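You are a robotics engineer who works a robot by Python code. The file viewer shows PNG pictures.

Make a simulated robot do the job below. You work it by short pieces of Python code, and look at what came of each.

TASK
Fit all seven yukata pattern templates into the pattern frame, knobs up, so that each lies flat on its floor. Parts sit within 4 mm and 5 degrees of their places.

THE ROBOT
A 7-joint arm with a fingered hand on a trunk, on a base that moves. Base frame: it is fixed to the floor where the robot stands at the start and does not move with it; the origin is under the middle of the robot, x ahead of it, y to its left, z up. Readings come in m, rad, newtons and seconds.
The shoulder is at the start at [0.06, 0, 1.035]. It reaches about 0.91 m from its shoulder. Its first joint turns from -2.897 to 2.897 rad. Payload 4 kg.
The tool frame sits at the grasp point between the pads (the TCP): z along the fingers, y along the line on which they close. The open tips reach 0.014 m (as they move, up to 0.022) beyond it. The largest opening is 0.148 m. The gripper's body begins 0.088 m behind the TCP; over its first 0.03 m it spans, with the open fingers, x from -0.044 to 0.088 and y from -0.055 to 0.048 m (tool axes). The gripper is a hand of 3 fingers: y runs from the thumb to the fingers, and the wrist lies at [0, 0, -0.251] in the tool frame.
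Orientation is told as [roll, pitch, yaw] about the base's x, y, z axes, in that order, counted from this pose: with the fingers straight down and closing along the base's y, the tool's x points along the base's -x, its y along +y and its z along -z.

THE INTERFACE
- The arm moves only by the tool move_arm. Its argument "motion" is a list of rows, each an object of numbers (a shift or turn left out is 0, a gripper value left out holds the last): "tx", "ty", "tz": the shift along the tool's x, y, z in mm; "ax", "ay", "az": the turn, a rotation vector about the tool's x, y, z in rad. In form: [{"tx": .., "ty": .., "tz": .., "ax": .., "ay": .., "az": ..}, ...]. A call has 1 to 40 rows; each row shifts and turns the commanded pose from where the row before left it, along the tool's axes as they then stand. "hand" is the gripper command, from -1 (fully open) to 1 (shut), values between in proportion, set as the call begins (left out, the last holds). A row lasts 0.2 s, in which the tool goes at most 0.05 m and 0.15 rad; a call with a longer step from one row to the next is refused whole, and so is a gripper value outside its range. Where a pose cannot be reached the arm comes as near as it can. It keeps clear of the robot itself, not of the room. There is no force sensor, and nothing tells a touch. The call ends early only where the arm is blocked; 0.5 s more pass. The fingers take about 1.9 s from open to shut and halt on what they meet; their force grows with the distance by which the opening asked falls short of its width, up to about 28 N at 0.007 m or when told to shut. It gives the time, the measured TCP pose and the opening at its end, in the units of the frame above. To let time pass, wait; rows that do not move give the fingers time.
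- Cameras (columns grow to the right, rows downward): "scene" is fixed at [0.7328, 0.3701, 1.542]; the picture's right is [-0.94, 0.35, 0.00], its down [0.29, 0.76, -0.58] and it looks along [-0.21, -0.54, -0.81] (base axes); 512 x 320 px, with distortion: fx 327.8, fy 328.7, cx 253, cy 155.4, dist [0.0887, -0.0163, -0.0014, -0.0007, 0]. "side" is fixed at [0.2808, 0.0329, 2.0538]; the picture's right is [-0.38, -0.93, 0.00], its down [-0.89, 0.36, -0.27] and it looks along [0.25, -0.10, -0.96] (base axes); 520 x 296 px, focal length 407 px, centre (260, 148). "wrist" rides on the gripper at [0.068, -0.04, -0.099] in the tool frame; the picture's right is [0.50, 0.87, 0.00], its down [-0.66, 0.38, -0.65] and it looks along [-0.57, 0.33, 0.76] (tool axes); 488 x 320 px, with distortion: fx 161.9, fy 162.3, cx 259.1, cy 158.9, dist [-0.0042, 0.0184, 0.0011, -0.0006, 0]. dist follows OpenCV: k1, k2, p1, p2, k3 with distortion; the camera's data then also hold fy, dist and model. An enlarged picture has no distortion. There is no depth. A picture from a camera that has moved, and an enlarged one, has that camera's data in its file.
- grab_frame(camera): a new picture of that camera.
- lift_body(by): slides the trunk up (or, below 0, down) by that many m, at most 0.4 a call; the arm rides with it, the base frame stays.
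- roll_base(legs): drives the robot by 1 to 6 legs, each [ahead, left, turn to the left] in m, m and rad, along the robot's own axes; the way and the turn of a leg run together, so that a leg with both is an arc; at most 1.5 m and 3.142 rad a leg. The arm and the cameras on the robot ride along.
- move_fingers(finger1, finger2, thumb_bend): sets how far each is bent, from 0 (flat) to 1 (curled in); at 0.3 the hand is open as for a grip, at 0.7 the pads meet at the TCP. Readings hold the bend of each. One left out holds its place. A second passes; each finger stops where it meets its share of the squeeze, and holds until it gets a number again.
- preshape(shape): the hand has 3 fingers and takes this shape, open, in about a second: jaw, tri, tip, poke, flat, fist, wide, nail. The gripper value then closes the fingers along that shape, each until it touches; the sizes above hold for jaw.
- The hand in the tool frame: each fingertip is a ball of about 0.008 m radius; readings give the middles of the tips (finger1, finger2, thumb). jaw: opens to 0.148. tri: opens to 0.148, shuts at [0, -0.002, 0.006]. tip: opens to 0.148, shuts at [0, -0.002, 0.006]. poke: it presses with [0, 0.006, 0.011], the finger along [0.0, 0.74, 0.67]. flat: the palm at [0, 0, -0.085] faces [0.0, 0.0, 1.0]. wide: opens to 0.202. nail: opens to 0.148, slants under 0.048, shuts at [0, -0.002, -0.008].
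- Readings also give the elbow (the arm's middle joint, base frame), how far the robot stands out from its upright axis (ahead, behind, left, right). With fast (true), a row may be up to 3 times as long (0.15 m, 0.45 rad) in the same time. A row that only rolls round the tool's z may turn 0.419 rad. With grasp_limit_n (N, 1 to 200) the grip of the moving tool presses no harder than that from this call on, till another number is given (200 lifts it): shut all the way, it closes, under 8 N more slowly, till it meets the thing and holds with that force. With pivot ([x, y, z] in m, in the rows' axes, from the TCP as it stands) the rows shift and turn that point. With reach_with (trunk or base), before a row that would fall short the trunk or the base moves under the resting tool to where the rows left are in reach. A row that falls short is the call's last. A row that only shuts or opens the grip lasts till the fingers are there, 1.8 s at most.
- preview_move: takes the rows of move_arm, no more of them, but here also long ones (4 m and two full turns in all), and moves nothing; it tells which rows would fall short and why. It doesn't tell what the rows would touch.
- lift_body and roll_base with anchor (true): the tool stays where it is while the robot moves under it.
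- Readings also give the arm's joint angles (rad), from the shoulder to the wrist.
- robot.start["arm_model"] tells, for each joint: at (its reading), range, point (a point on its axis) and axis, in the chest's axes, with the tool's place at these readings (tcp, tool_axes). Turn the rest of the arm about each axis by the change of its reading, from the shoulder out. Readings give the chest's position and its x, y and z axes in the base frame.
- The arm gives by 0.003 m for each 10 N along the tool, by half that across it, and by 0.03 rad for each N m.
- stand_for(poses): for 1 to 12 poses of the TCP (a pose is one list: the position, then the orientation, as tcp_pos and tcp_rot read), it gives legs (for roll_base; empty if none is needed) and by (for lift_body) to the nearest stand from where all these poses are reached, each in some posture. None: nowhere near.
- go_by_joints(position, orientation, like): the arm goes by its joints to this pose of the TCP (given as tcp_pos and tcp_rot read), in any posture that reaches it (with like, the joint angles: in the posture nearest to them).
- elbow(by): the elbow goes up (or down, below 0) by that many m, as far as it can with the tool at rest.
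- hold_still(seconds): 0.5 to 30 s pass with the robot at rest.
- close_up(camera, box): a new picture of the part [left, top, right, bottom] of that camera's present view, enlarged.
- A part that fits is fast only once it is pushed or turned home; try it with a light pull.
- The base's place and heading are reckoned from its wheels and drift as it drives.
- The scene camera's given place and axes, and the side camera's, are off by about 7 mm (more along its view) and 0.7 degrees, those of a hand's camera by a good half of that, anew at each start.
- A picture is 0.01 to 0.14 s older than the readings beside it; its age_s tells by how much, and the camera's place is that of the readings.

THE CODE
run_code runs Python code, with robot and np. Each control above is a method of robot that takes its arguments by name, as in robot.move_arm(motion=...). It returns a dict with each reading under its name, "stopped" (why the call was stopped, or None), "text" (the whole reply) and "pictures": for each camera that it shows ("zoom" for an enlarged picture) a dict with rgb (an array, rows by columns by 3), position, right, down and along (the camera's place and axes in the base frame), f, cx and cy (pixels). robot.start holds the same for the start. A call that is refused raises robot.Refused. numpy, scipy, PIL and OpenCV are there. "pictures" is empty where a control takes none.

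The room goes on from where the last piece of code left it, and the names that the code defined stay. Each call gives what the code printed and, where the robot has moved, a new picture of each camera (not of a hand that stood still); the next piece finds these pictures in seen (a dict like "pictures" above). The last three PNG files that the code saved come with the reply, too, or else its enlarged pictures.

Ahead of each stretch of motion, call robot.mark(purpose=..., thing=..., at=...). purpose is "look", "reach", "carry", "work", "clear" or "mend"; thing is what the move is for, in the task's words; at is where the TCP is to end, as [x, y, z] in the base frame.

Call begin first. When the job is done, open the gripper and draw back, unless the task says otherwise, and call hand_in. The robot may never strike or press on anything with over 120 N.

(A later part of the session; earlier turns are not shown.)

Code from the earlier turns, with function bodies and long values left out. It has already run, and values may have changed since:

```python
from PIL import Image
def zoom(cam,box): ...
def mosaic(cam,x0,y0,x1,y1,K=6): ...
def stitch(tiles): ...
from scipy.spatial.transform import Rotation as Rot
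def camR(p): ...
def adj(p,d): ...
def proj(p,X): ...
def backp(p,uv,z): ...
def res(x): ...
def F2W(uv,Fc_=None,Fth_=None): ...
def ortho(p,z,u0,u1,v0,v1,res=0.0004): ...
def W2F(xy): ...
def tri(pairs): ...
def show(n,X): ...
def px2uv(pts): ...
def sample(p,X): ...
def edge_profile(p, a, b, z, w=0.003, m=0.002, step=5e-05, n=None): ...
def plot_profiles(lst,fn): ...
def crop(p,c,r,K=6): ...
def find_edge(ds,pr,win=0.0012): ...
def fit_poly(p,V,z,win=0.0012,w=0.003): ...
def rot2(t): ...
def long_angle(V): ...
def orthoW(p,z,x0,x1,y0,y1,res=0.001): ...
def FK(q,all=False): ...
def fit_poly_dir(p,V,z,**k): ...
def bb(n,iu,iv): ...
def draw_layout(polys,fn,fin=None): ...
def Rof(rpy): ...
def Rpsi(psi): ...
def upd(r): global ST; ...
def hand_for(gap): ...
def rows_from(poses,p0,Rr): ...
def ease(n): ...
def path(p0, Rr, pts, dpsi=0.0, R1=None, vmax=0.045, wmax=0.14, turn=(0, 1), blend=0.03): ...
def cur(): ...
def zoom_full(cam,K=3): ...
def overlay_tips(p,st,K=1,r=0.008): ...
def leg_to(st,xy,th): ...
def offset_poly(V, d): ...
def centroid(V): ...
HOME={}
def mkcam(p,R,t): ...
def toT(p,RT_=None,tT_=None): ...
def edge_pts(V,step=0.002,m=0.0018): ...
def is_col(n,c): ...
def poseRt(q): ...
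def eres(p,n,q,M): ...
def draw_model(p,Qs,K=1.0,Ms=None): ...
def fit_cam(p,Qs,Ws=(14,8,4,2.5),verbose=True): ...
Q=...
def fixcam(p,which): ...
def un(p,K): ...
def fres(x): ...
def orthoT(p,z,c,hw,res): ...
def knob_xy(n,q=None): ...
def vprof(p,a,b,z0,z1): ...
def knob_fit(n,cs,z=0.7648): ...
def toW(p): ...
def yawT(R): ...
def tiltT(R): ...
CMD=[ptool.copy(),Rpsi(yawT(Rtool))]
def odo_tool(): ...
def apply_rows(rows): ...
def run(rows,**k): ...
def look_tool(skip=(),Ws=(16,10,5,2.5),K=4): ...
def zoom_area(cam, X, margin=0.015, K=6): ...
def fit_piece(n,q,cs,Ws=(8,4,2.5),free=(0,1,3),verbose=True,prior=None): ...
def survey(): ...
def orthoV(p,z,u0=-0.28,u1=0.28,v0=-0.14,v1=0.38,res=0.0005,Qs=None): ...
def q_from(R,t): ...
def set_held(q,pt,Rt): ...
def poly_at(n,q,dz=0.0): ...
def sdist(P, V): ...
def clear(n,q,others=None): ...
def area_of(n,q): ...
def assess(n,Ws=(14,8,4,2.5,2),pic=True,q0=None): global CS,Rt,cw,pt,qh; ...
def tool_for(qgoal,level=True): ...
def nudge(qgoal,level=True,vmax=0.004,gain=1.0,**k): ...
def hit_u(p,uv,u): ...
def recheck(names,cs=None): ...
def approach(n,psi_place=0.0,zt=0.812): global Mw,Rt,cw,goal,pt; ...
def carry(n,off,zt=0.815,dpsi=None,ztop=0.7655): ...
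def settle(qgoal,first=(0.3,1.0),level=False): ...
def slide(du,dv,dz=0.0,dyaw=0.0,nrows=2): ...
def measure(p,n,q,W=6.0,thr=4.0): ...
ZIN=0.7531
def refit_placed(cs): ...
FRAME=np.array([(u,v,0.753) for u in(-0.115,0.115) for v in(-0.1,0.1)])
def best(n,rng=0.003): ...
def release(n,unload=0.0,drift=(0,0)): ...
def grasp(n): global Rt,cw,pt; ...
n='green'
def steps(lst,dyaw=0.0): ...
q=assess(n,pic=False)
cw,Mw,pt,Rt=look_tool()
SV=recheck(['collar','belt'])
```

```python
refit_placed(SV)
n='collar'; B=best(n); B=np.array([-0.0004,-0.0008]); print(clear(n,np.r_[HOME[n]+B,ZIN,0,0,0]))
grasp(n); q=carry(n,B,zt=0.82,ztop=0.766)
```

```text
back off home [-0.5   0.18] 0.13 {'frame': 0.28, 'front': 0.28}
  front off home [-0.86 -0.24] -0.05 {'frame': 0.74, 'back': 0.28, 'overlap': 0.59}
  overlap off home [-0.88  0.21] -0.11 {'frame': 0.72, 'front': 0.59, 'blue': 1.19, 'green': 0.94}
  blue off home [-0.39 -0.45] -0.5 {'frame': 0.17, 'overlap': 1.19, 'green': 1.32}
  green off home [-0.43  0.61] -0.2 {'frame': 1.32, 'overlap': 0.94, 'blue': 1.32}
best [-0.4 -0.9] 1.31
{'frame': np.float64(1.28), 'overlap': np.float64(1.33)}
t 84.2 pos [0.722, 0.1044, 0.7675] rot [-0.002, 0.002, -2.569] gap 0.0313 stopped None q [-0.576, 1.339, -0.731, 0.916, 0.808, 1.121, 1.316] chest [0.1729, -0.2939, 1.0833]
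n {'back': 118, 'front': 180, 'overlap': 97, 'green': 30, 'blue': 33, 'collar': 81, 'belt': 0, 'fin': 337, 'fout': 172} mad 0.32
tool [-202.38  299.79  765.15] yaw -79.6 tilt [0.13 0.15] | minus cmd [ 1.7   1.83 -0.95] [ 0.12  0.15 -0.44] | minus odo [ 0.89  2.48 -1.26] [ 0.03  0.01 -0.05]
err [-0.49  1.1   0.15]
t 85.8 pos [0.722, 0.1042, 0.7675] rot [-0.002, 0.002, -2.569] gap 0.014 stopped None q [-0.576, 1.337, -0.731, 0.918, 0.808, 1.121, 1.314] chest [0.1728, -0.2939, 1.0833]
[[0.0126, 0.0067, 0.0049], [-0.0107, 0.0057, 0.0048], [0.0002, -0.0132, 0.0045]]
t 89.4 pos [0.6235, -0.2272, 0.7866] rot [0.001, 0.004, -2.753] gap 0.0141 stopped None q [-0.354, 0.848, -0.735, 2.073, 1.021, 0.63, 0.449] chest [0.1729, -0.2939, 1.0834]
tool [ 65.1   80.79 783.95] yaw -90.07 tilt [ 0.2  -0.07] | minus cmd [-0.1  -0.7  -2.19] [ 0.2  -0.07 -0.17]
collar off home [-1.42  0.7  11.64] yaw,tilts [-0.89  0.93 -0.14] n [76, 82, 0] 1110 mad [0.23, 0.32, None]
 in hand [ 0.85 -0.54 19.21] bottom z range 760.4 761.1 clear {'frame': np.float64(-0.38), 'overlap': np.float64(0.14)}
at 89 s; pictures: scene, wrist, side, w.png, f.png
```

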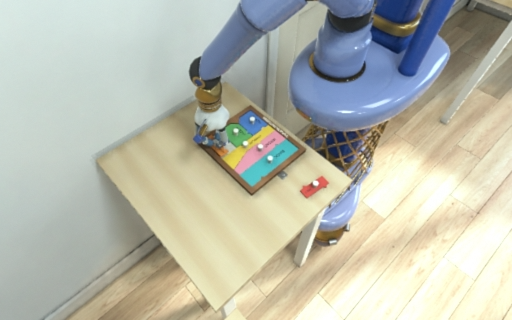

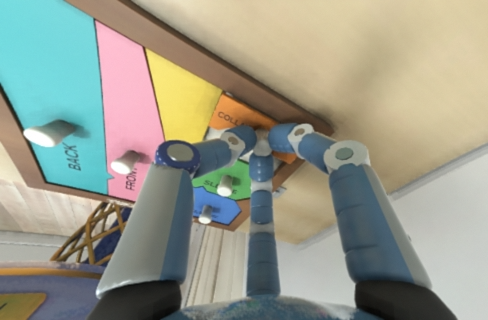

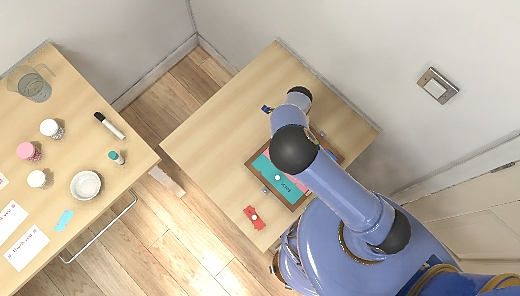

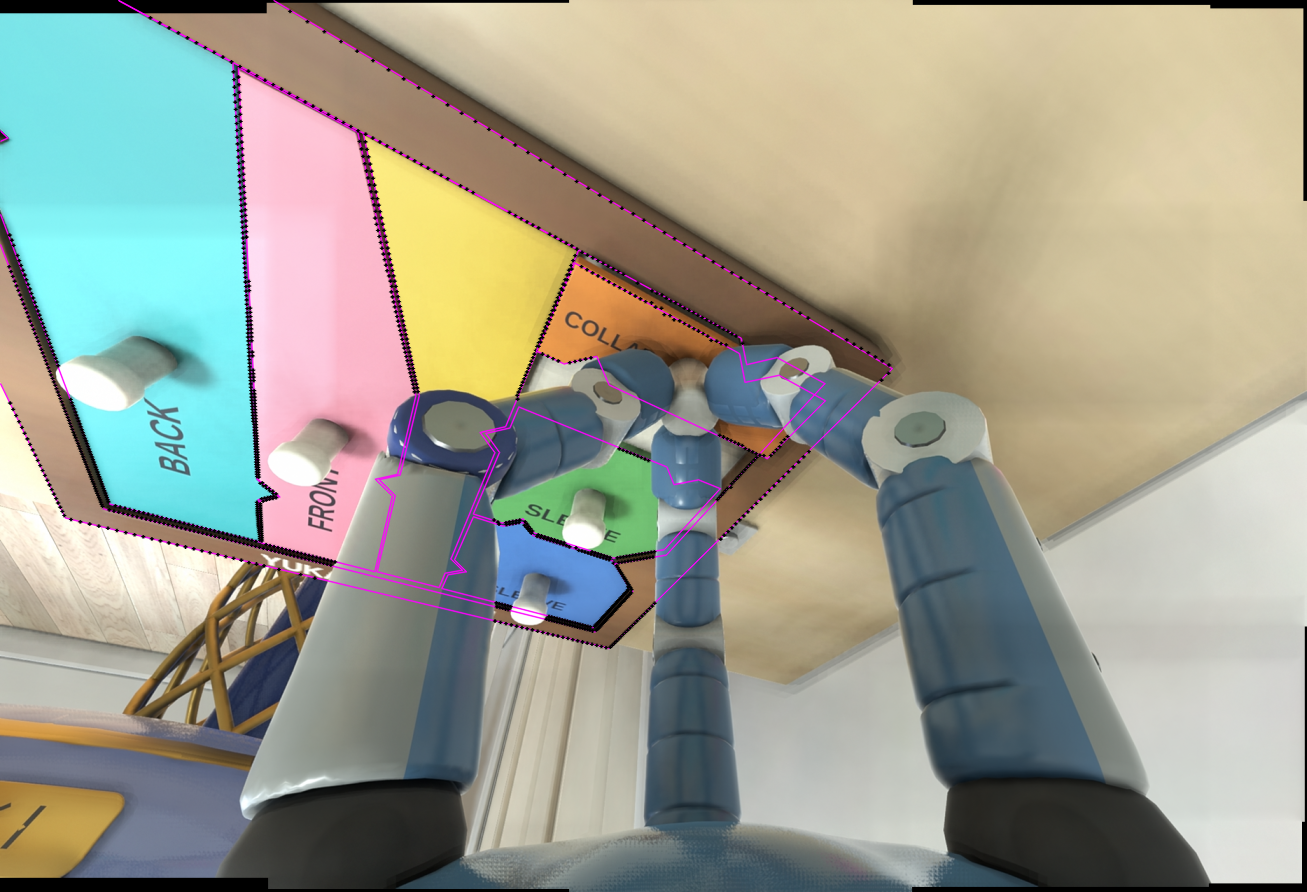

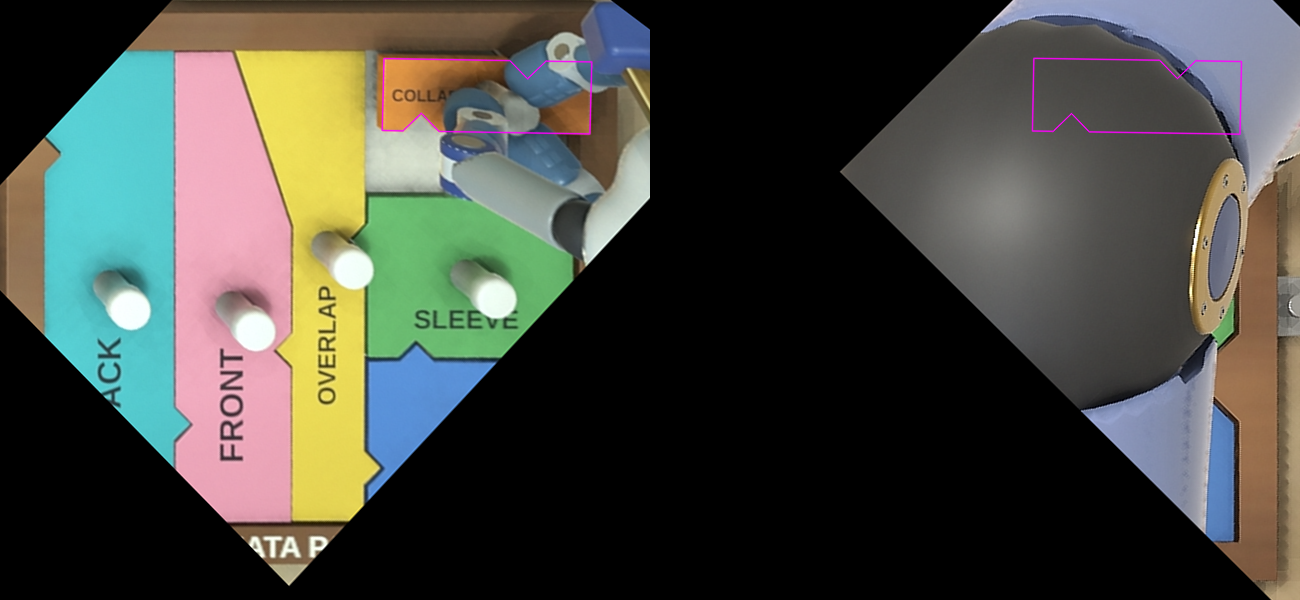

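```python
r=nudge(np.r_[HOME[n]+[-0.0004,-0.0018],0.7612,0,0,0],level=False,vmax=0.0025)
q=assess(n)
```

```text
shift [ 1.03 -2.49 -3.54] turn [0.   0.   0.89]
t 90.1 pos [0.6204, -0.2281, 0.7819] rot [0.002, 0.003, -2.737] gap 0.014 stopped None q [-0.342, 0.848, -0.723, 2.08, 1.028, 0.616, 0.419] chest [0.1728, -0.294, 1.0834]
tool [ 66.52  78.34 780.77] yaw -89.2 tilt [ 0.23 -0.1 ] | minus cmd [ 0.29 -0.65 -1.84] [ 0.23 -0.1  -0.19]
collar off home [ 0.07 -1.64  8.19] yaw,tilts [ 0.7   1.61 -0.46] n [75, 81, 0] 1091 mad [0.21, 0.6, None]
 in hand [ 0.94 -0.48 19.48] bottom z range 756.5 758.0 clear {'frame': np.float64(0.74), 'overlap': np.float64(1.64)}
at 90 s; pictures: scene, wrist, side, w.png, f.png
```

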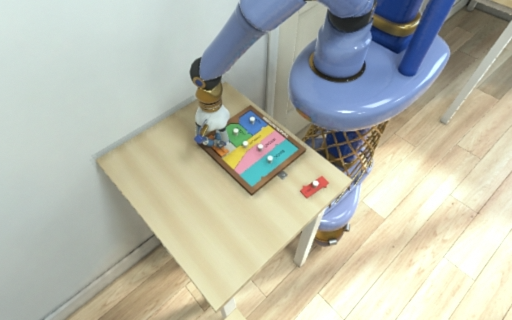

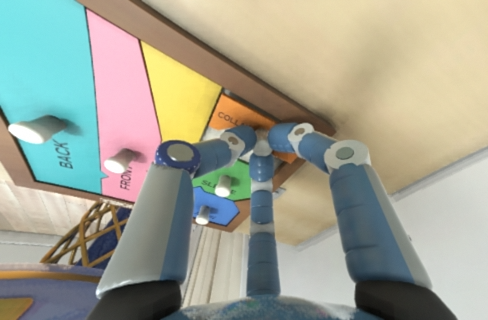

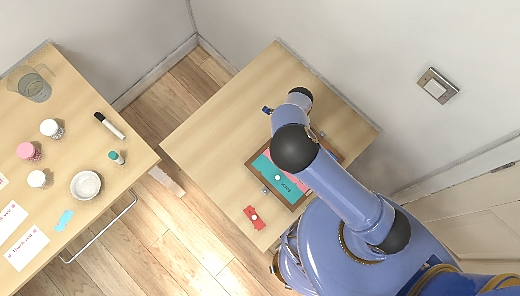

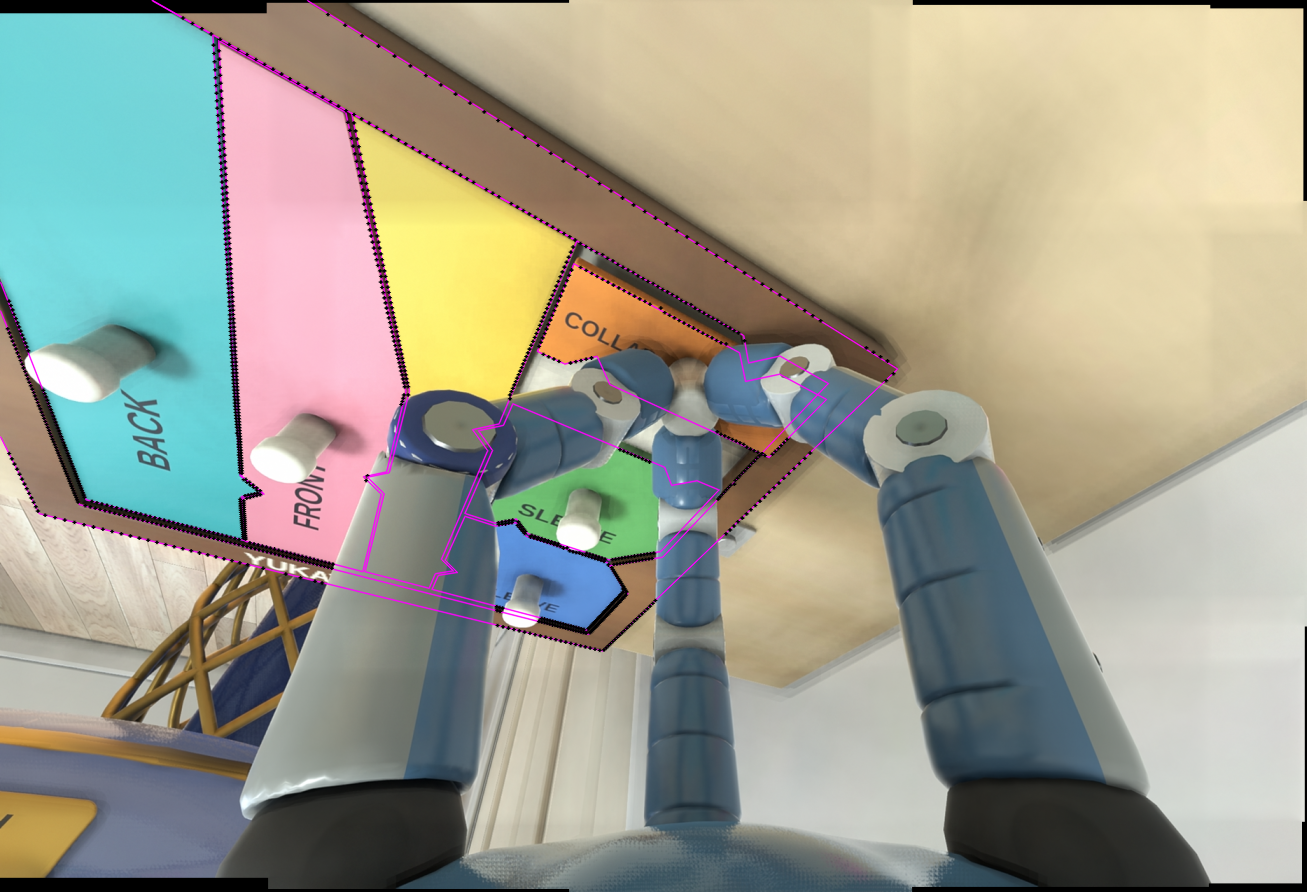

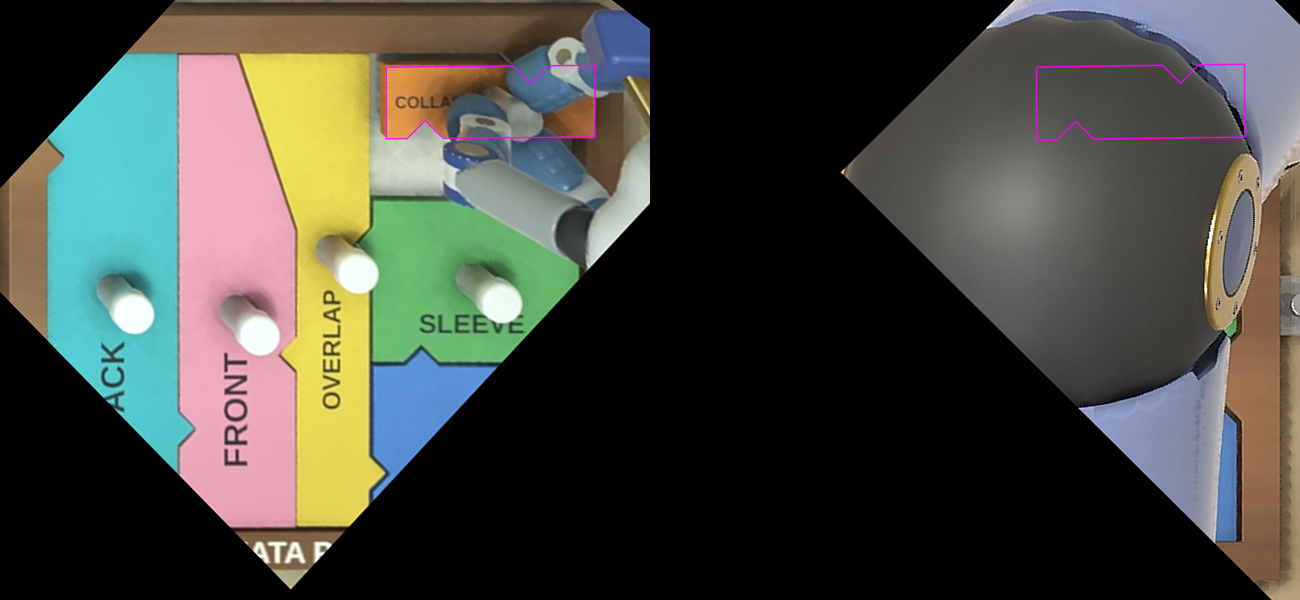

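```python
steps([(-0.3,0,-1.0),(-0.4,0,-4.0),(-0.4,0.3,-7.0),(-0.3,1.2,-8.0),(-0.2,1.7,-8.2)],dyaw=-0.3)
q=assess(n)
```

```text
t 91.3 pos [0.6215, -0.2292, 0.7745] rot [0.002, 0.003, -2.737] gap 0.0125 stopped None q [-0.328, 0.866, -0.703, 2.072, 1.045, 0.604, 0.408] chest [0.1728, -0.294, 1.0834]
tool [ 66.55  79.39 773.09] yaw -89.17 tilt [ 0.23 -0.07] | minus cmd [ 0.52 -1.3  -1.32] [ 0.23 -0.07  0.14]
collar off home [ 0.29 -0.58  0.33] yaw,tilts [-0.33  2.3  -0.31] n [76, 82, 0] 1065 mad [0.19, 0.17, None]
 in hand [ 0.96 -0.27 19.66] bottom z range 748.6 750.2 clear {'frame': np.float64(0.62), 'overlap': np.float64(2.01)}
at 91 s; pictures: scene, wrist, side, w.png, f.png
```

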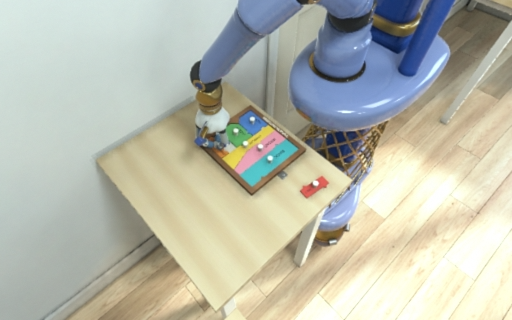

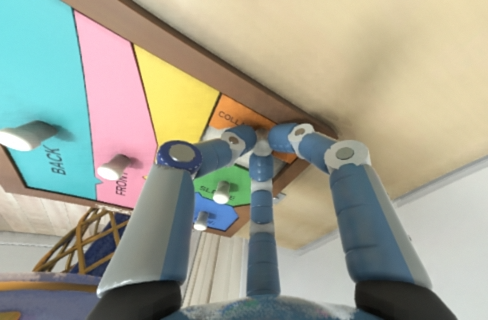

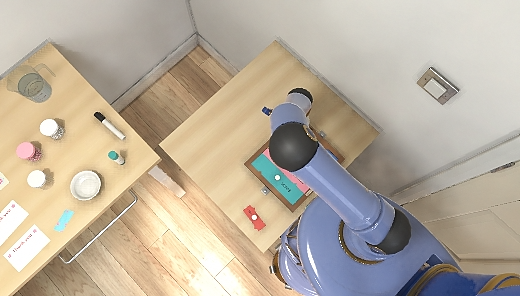

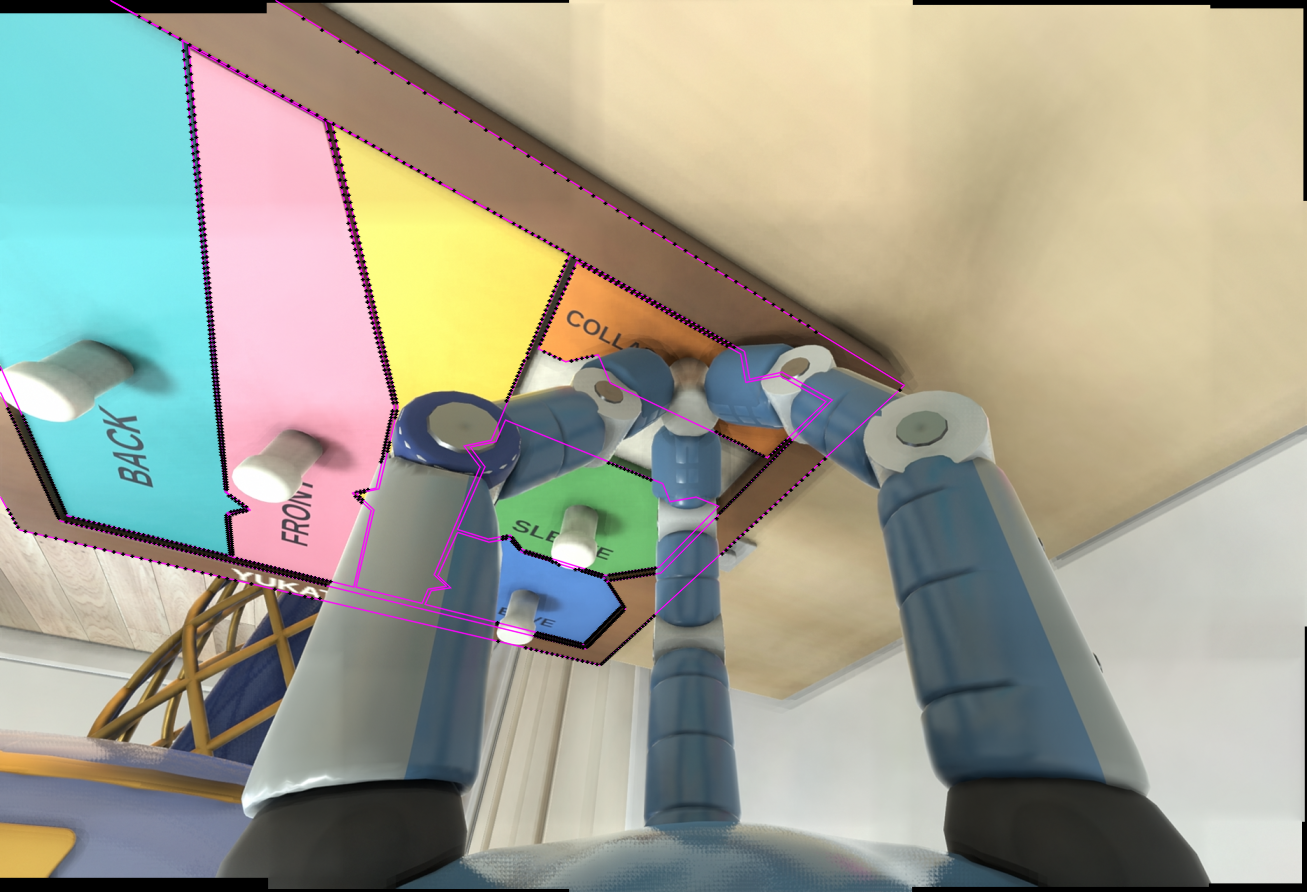

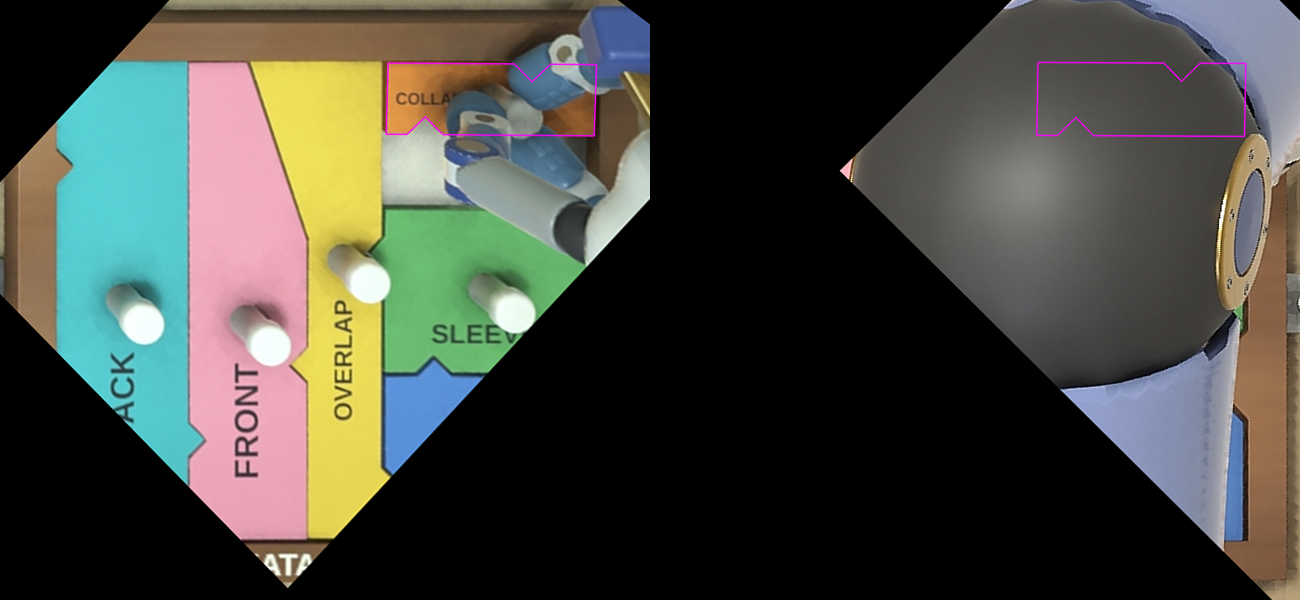

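```python
slide(-0.5,1.8,-0.1,0,nrows=3)
q=assess(n)
```

```text
t 92.4 pos [0.6226, -0.226, 0.774] rot [0.001, -0.001, -2.742] gap 0.0129 stopped None q [-0.333, 0.871, -0.707, 2.065, 1.04, 0.611, 0.426] chest [0.1726, -0.2941, 1.0834]
tool [ 65.6   80.8  773.01] yaw -89.52 tilt [ 0.06 -0.08] | minus cmd [ 0.07 -1.69 -1.29] [ 0.06 -0.08 -0.22]
collar off home [-0.28  0.56  0.36] yaw,tilts [-0.06  0.14 -0.13] n [45, 50, 0] 1059 mad [0.2, 0.12, None]
 in hand [ 0.74  0.1  19.55] bottom z range 749.3 749.6 clear {'frame': np.float64(0.39), 'overlap': np.float64(1.47)}
at 92 s; pictures: scene, wrist, side, w.png, f.png
```

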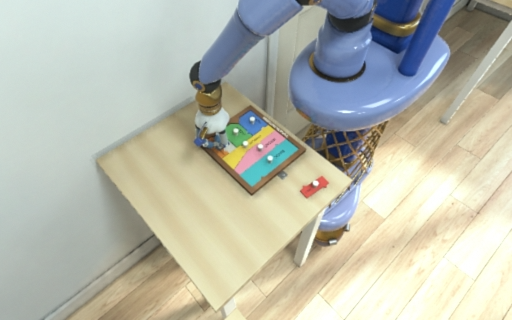

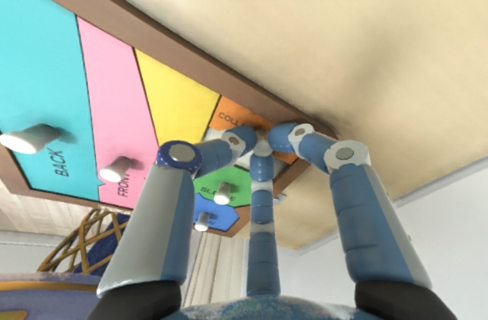

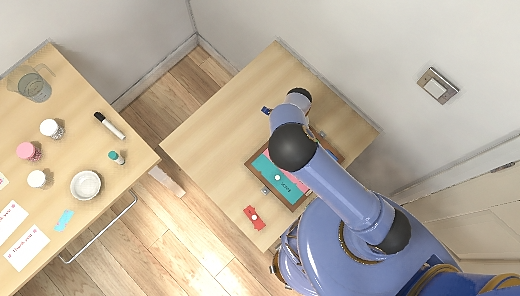

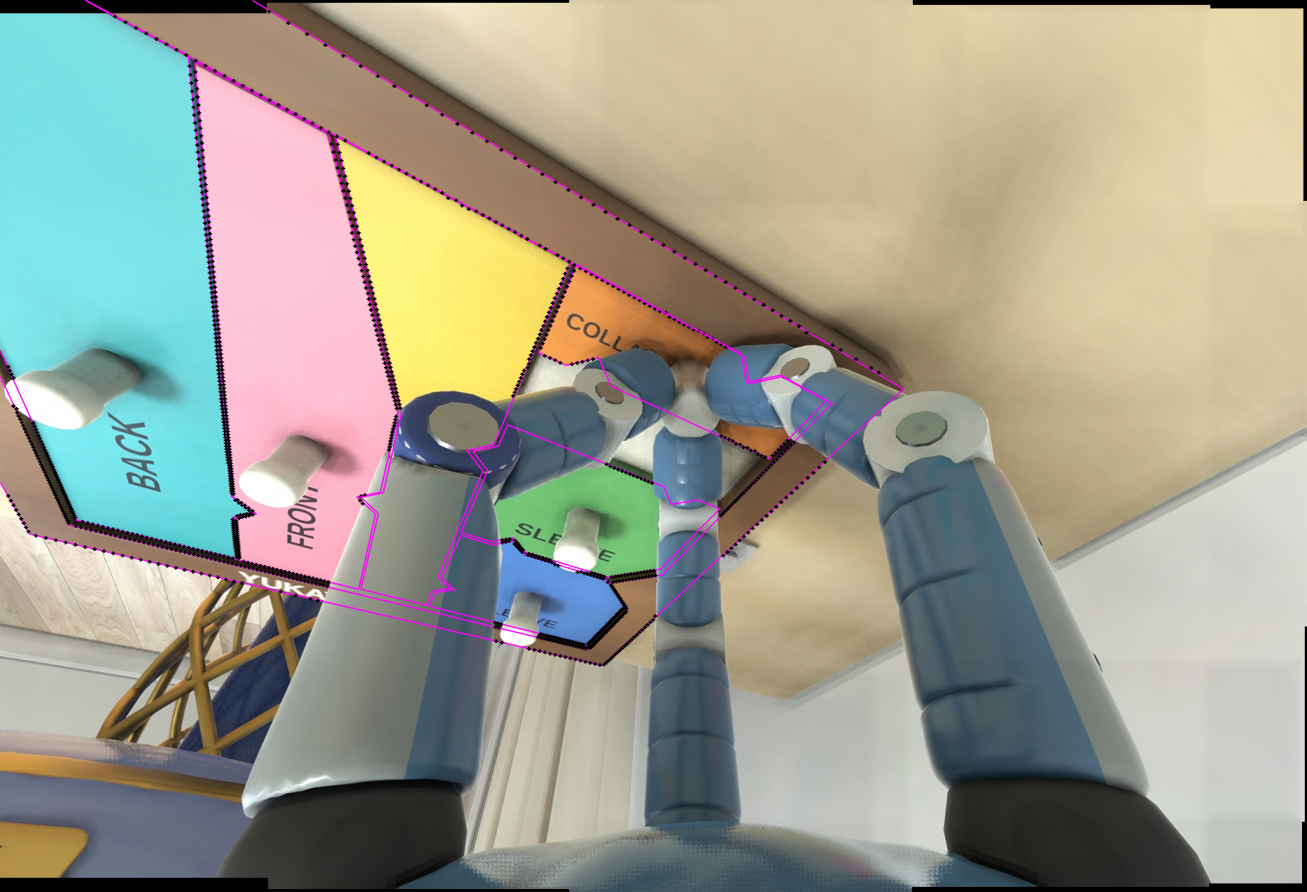

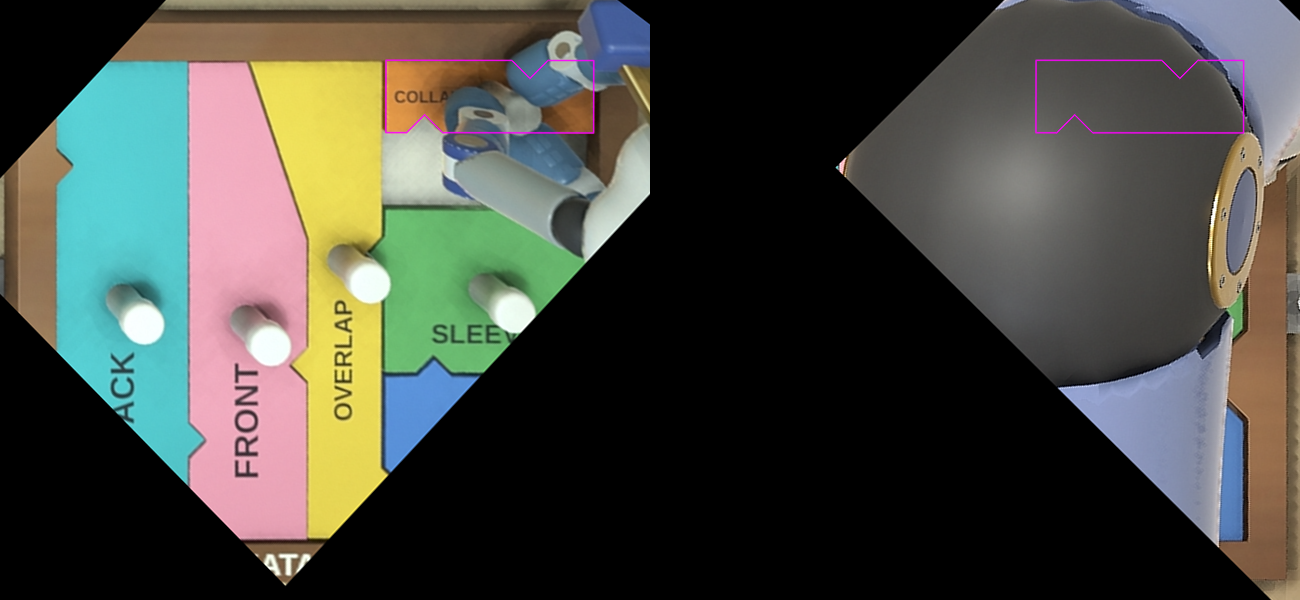

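```python
release('collar')
cw,Mw,pt,Rt=look_tool(); refit_placed([cw,zoom_area('scene',FRAME,0.005)])
def finger_clear(psi,gap,lift=0.0):
    f=(gap-12)/(34.5-12); rt=17.5+f*(28.7-17.5); ang=np.radians(50-11*f)
    seg=np.array([[rt,16.5+lift],[rt+19.4*np.sin(ang),16.5+lift+19.4*np.cos(ang)]]); out={}
    for m in ('collar','green','overlap'):
        k=(Q[m][:2]-HOME['belt']-[-0.0004,0.0005])*1000; b=99
        for a in np.radians([30,150,270]):
            e=np.array([-np.cos(a),np.sin(a)])@rot2(np.radians(psi)).T
            for s_ in np.linspace(0,1,21):
                r_,z_=seg[0]+(seg[1]-seg[0])*s_; dh=max(np.linalg.norm(e*r_-k)-8,0); b=min(b,np.hypot(dh,max(z_-20,0))-10.8)
        out[m]=round(float(b),1)
    return out
for psi in (-20,-15,-10,0,5,10,13,16,20): print(psi,finger_clear(psi,12),finger_clear(psi,21),finger_clear(psi,24))
```

```text
t 94.8 pos [0.6248, -0.2264, 0.8041] rot [0.001, 0.004, -2.742] gap 0.0318 stopped None q [-0.377, 0.813, -0.768, 2.072, 0.967, 0.66, 0.483] chest [0.1727, -0.2939, 1.0833]
n {'back': 257, 'front': 197, 'overlap': 105, 'green': 75, 'blue': 142, 'collar': 57, 'belt': 0, 'fin': 371, 'fout': 184} mad 0.35
tool [ 65.7   82.68 801.18] yaw -89.56 tilt [ 0.23 -0.04] | minus cmd [ 0.17  0.19 -1.13] [ 0.23 -0.04 -0.25] | minus odo [-0.55  0.41 -1.83] [ 0.    0.01 -0.1 ]
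  back off home [-0.54  0.05] 0.08 {'frame': 0.33, 'front': 0.34}
  front off home [-0.79 -0.55] 0.05 {'frame': 0.43, 'back': 0.34, 'overlap': 0.17}
  overlap off home [-0.99  0.25] -0.16 {'frame': 0.65, 'front': 0.17, 'blue': 1.18, 'green': 1.15, 'collar': 1.56}
  blue off home [-0.48 -0.46] -0.32 {'frame': 0.3, 'overlap': 1.18, 'green': 1.34}
  green off home [-0.42  0.37] -0.36 {'frame': 1.22, 'overlap': 1.15, 'blue': 1.34}
  collar off home [-0.22  0.58] -0.06 {'frame': 0.38, 'overlap': 1.56}
-20 {'collar': 0.7, 'green': 3.4, 'overlap': 30.0} {'collar': 0.7, 'green': 2.1, 'overlap': 28.9} {'collar': 0.7, 'green': 1.5, 'overlap': 28.6}
-15 {'collar': 2.6, 'green': 2.0, 'overlap': 32.5} {'collar': 2.6, 'green': 0.5, 'overlap': 31.7} {'collar': 2.7, 'green': -0.1, 'overlap': 31.5}
-10 {'collar': 4.4, 'green': 1.0, 'overlap': 35.2} {'collar': 4.5, 'green': -0.6, 'overlap': 34.7} {'collar': 4.7, 'green': -1.3, 'overlap': 34.5}
0 {'collar': 7.3, 'green': 0.5, 'overlap': 40.5} {'collar': 8.0, 'green': -1.2, 'overlap': 40.2} {'collar': 8.5, 'green': -1.9, 'overlap': 40.1}
5 {'collar': 5.7, 'green': 1.0, 'overlap': 39.0} {'collar': 6.2, 'green': -0.6, 'overlap': 38.6} {'collar': 6.5, 'green': -1.3, 'overlap': 38.5}
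10 {'collar': 4.1, 'green': 2.0, 'overlap': 36.3} {'collar': 4.3, 'green': 0.4, 'overlap': 35.9} {'collar': 4.5, 'green': -0.2, 'overlap': 35.7}
13 {'collar': 3.1, 'green': 2.8, 'overlap': 34.7} {'collar': 3.1, 'green': 1.3, 'overlap': 34.1} {'collar': 3.3, 'green': 0.8, 'overlap': 33.9}
16 {'collar': 2.0, 'green': 3.7, 'overlap': 33.1} {'collar': 2.0, 'green': 2.4, 'overlap': 32.4} {'collar': 2.0, 'green': 1.9, 'overlap': 32.2}
20 {'collar': 0.4, 'green': 5.2, 'overlap': 31.0} {'collar': 0.4, 'green': 4.0, 'overlap': 30.0} {'collar': 0.4, 'green': 3.6, 'overlap': 29.8}
at 95 s; pictures: scene, wrist, side, 1857_zoom.png, 1858_zoom.png, 1859_zoom.png
```

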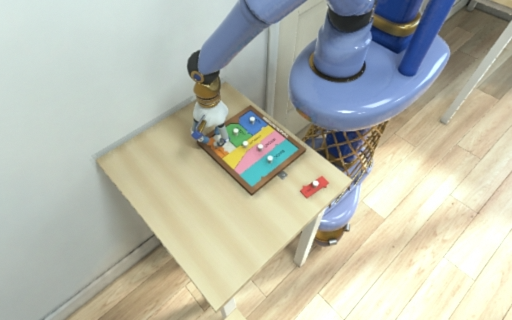

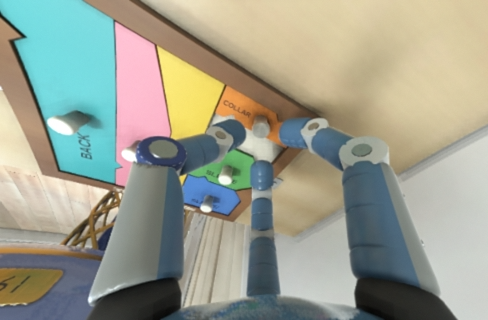

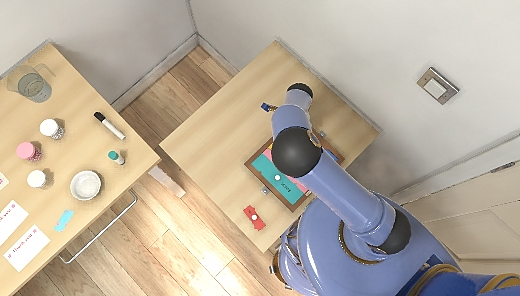

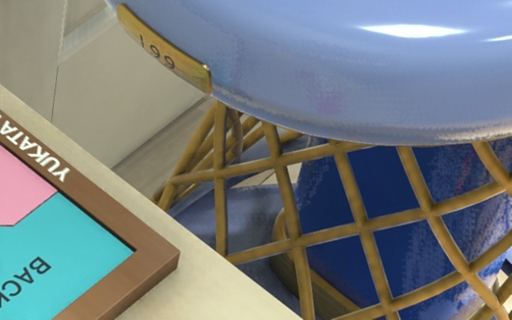

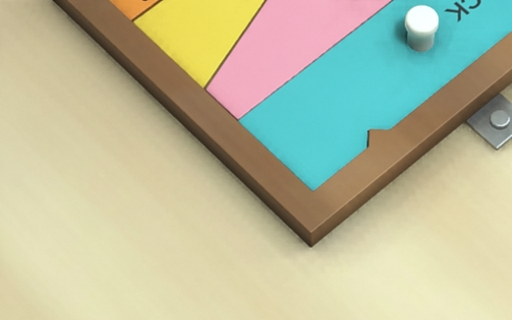

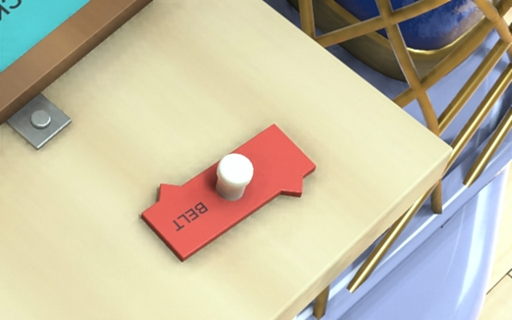

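```python
recheck(['belt'])
approach('belt',psi_place=np.radians(14),zt=0.815)
SV=recheck(['belt']); refit_placed(SV)
Image.fromarray(np.hstack([orthoV(k,ZIN,-0.13,0.13,-0.12,0.12,0.0004) for k in SV])).save('f.png')
```

```text
belt n [139, 133] moved [0. 0.] 0.01
t 100.8 pos [0.4041, -0.0063, 0.7869] rot [-0.007, 0.0, 0.512] gap 0.0318 stopped None q [-0.665, 0.574, -0.049, 2.342, 0.094, 0.23, -1.18] chest [0.1723, -0.294, 1.0831]
n {'back': 81, 'front': 35, 'overlap': 0, 'green': 0, 'blue': 0, 'collar': 0, 'belt': 93, 'fin': 138, 'fout': 83} mad 0.34
tool [-221.99  -36.52  785.82] yaw 97.04 tilt [ 0.04 -0.39] | minus cmd [ 0.73  0.37 -1.18] [ 0.04 -0.39  0.  ] | minus odo [-1.03  2.33  0.01] [-0.01  0.01  0.06]
err [ 0.73  0.37 20.82]
  belt n [12, 83] moved [-0.03 -0.02] -0.08
  back off home [-0.65  0.17] 0.04 {'frame': 0.28, 'front': 0.51}
  front off home [-0.77 -0.37] 0.07 {'frame': 0.6, 'back': 0.51, 'overlap': 0.41}
  overlap off home [-0.94  0.16] -0.13 {'frame': 0.76, 'front': 0.41, 'blue': 1.19, 'green': 0.94, 'collar': 1.51}
  blue off home [-0.44 -0.47] -0.38 {'frame': 0.24, 'overlap': 1.19, 'green': 1.45}
  green off home [-0.45  0.6 ] -0.18 {'frame': 1.35, 'overlap': 0.94, 'blue': 1.45}
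  collar off home [-0.26  0.56] -0.06 {'frame': 0.39, 'overlap': 1.51}
at 101 s; pictures: scene, wrist, side, w.png, f.png
```

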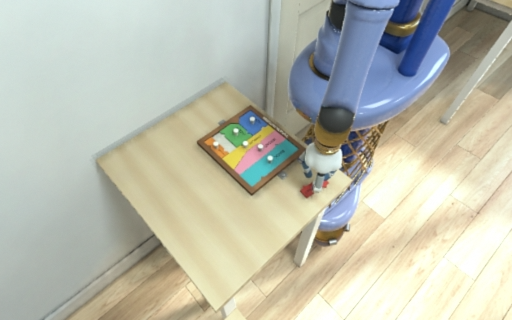

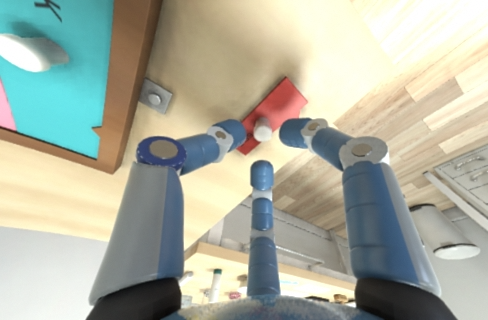

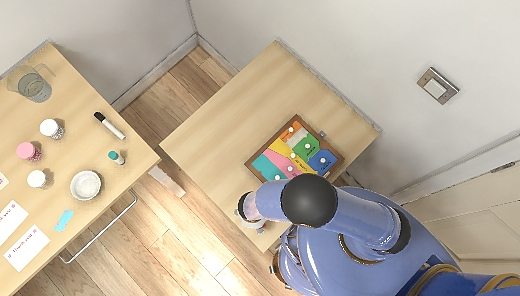

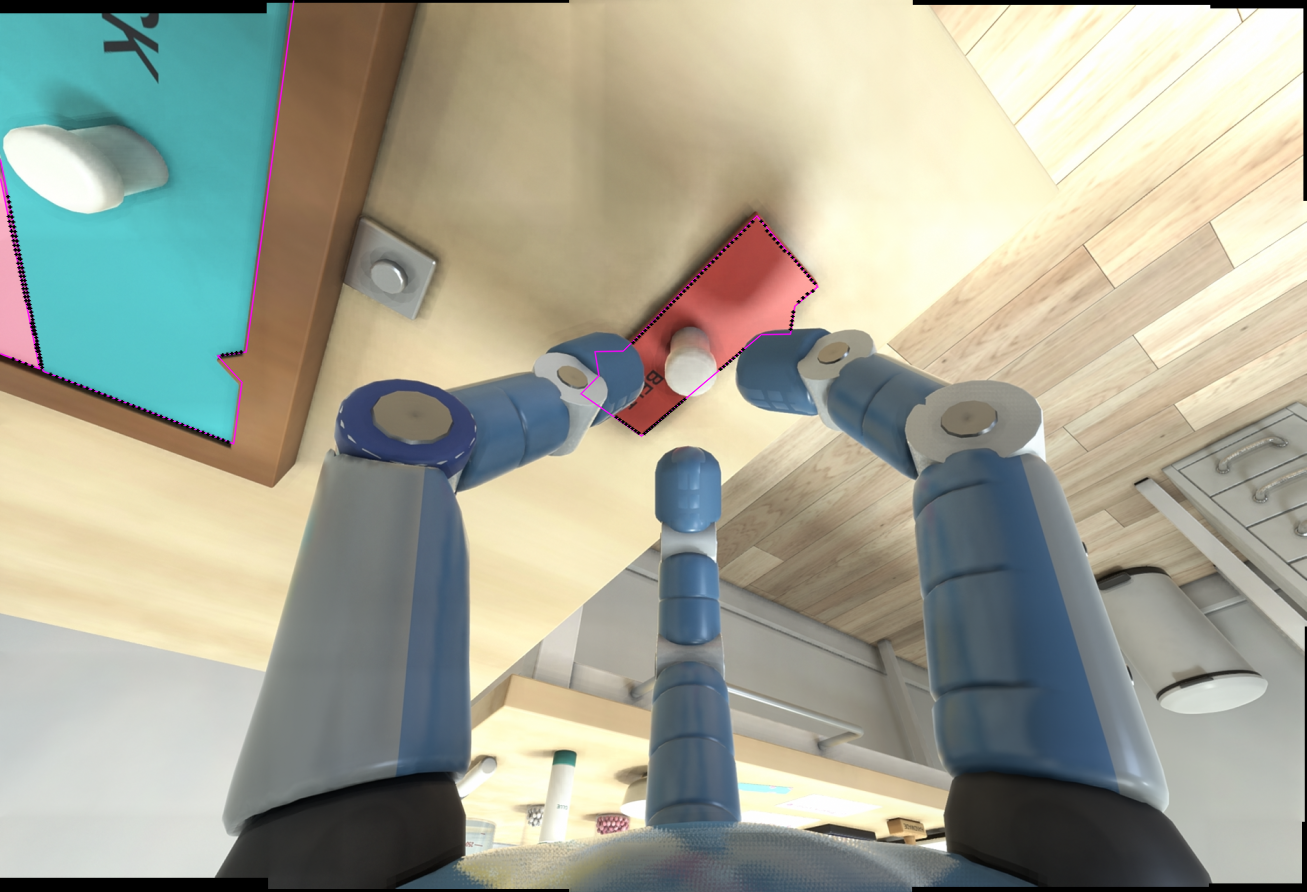

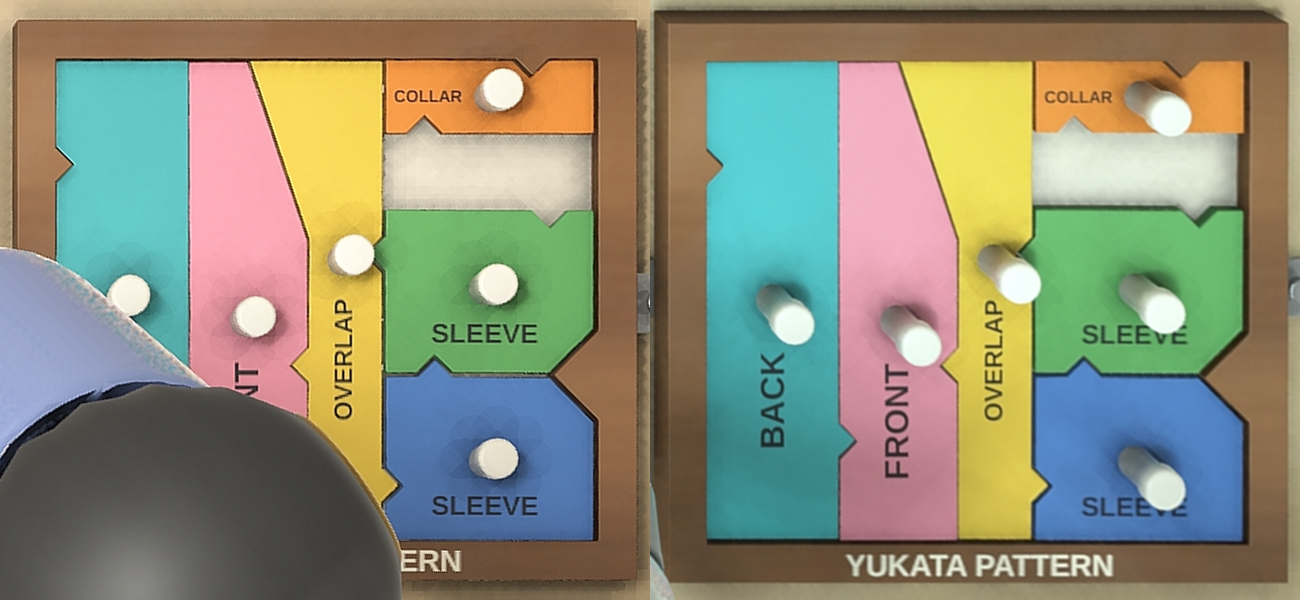

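```python
n='belt'; B=best(n,0.0015); grasp(n); q=carry(n,B,zt=0.823,ztop=0.7665)
```

```text
best [-0.2  0.6] 0.87
t 101.7 pos [0.4061, -0.0046, 0.7668] rot [-0.007, 0.0, 0.511] gap 0.0318 stopped None q [-0.654, 0.642, -0.037, 2.325, 0.094, 0.178, -1.178] chest [0.1722, -0.2941, 1.0831]
n {'back': 31, 'front': 0, 'overlap': 0, 'green': 0, 'blue': 0, 'collar': 0, 'belt': 82, 'fin': 122, 'fout': 75} mad 0.41
tool [-222.83  -35.84  766.38] yaw 97.26 tilt [0.46 0.37] | minus cmd [0.62 1.42 0.2 ] [0.46 0.37 0.22] | minus odo [-1.06  0.52  0.67] [0.41 0.77 0.34]
err [-0.11  1.05  1.38]
t 103.0 pos [0.4062, -0.0042, 0.7667] rot [-0.006, -0.001, 0.512] gap 0.0137 stopped None q [-0.656, 0.644, -0.037, 2.323, 0.094, 0.178, -1.178] chest [0.1723, -0.294, 1.0831]
[[0.0145, 0.0081, 0.0065], [-0.011, 0.0059, 0.006], [0.0, -0.0153, 0.0061]]
t 106.5 pos [0.5959, -0.2395, 0.7898] rot [0.0, 0.004, -0.935] gap 0.0121 stopped None q [0.01, 0.66, -0.312, 2.171, 0.536, 0.386, -1.026] chest [0.1719, -0.2947, 1.0836]
tool [ 67.25  51.17 787.42] yaw 13.96 tilt [-0.19  0.34] | minus cmd [ 0.24 -0.81 -0.44] [-0.19  0.34 -0.12]
belt off home [-0.98  0.15 13.54] yaw,tilts [-0.03  0.32 -1.06] n [61, 79, 47] 826 mad [0.19, 0.29, 0.69]
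 in hand [ 2.03  0.56 20.8 ] bottom z range 761.8 763.5 clear {'frame': np.float64(1.94), 'overlap': np.float64(0.89), 'green': np.float64(0.31), 'collar': np.float64(0.82)}
at 106 s; pictures: scene, wrist, side, w.png, f.png
```

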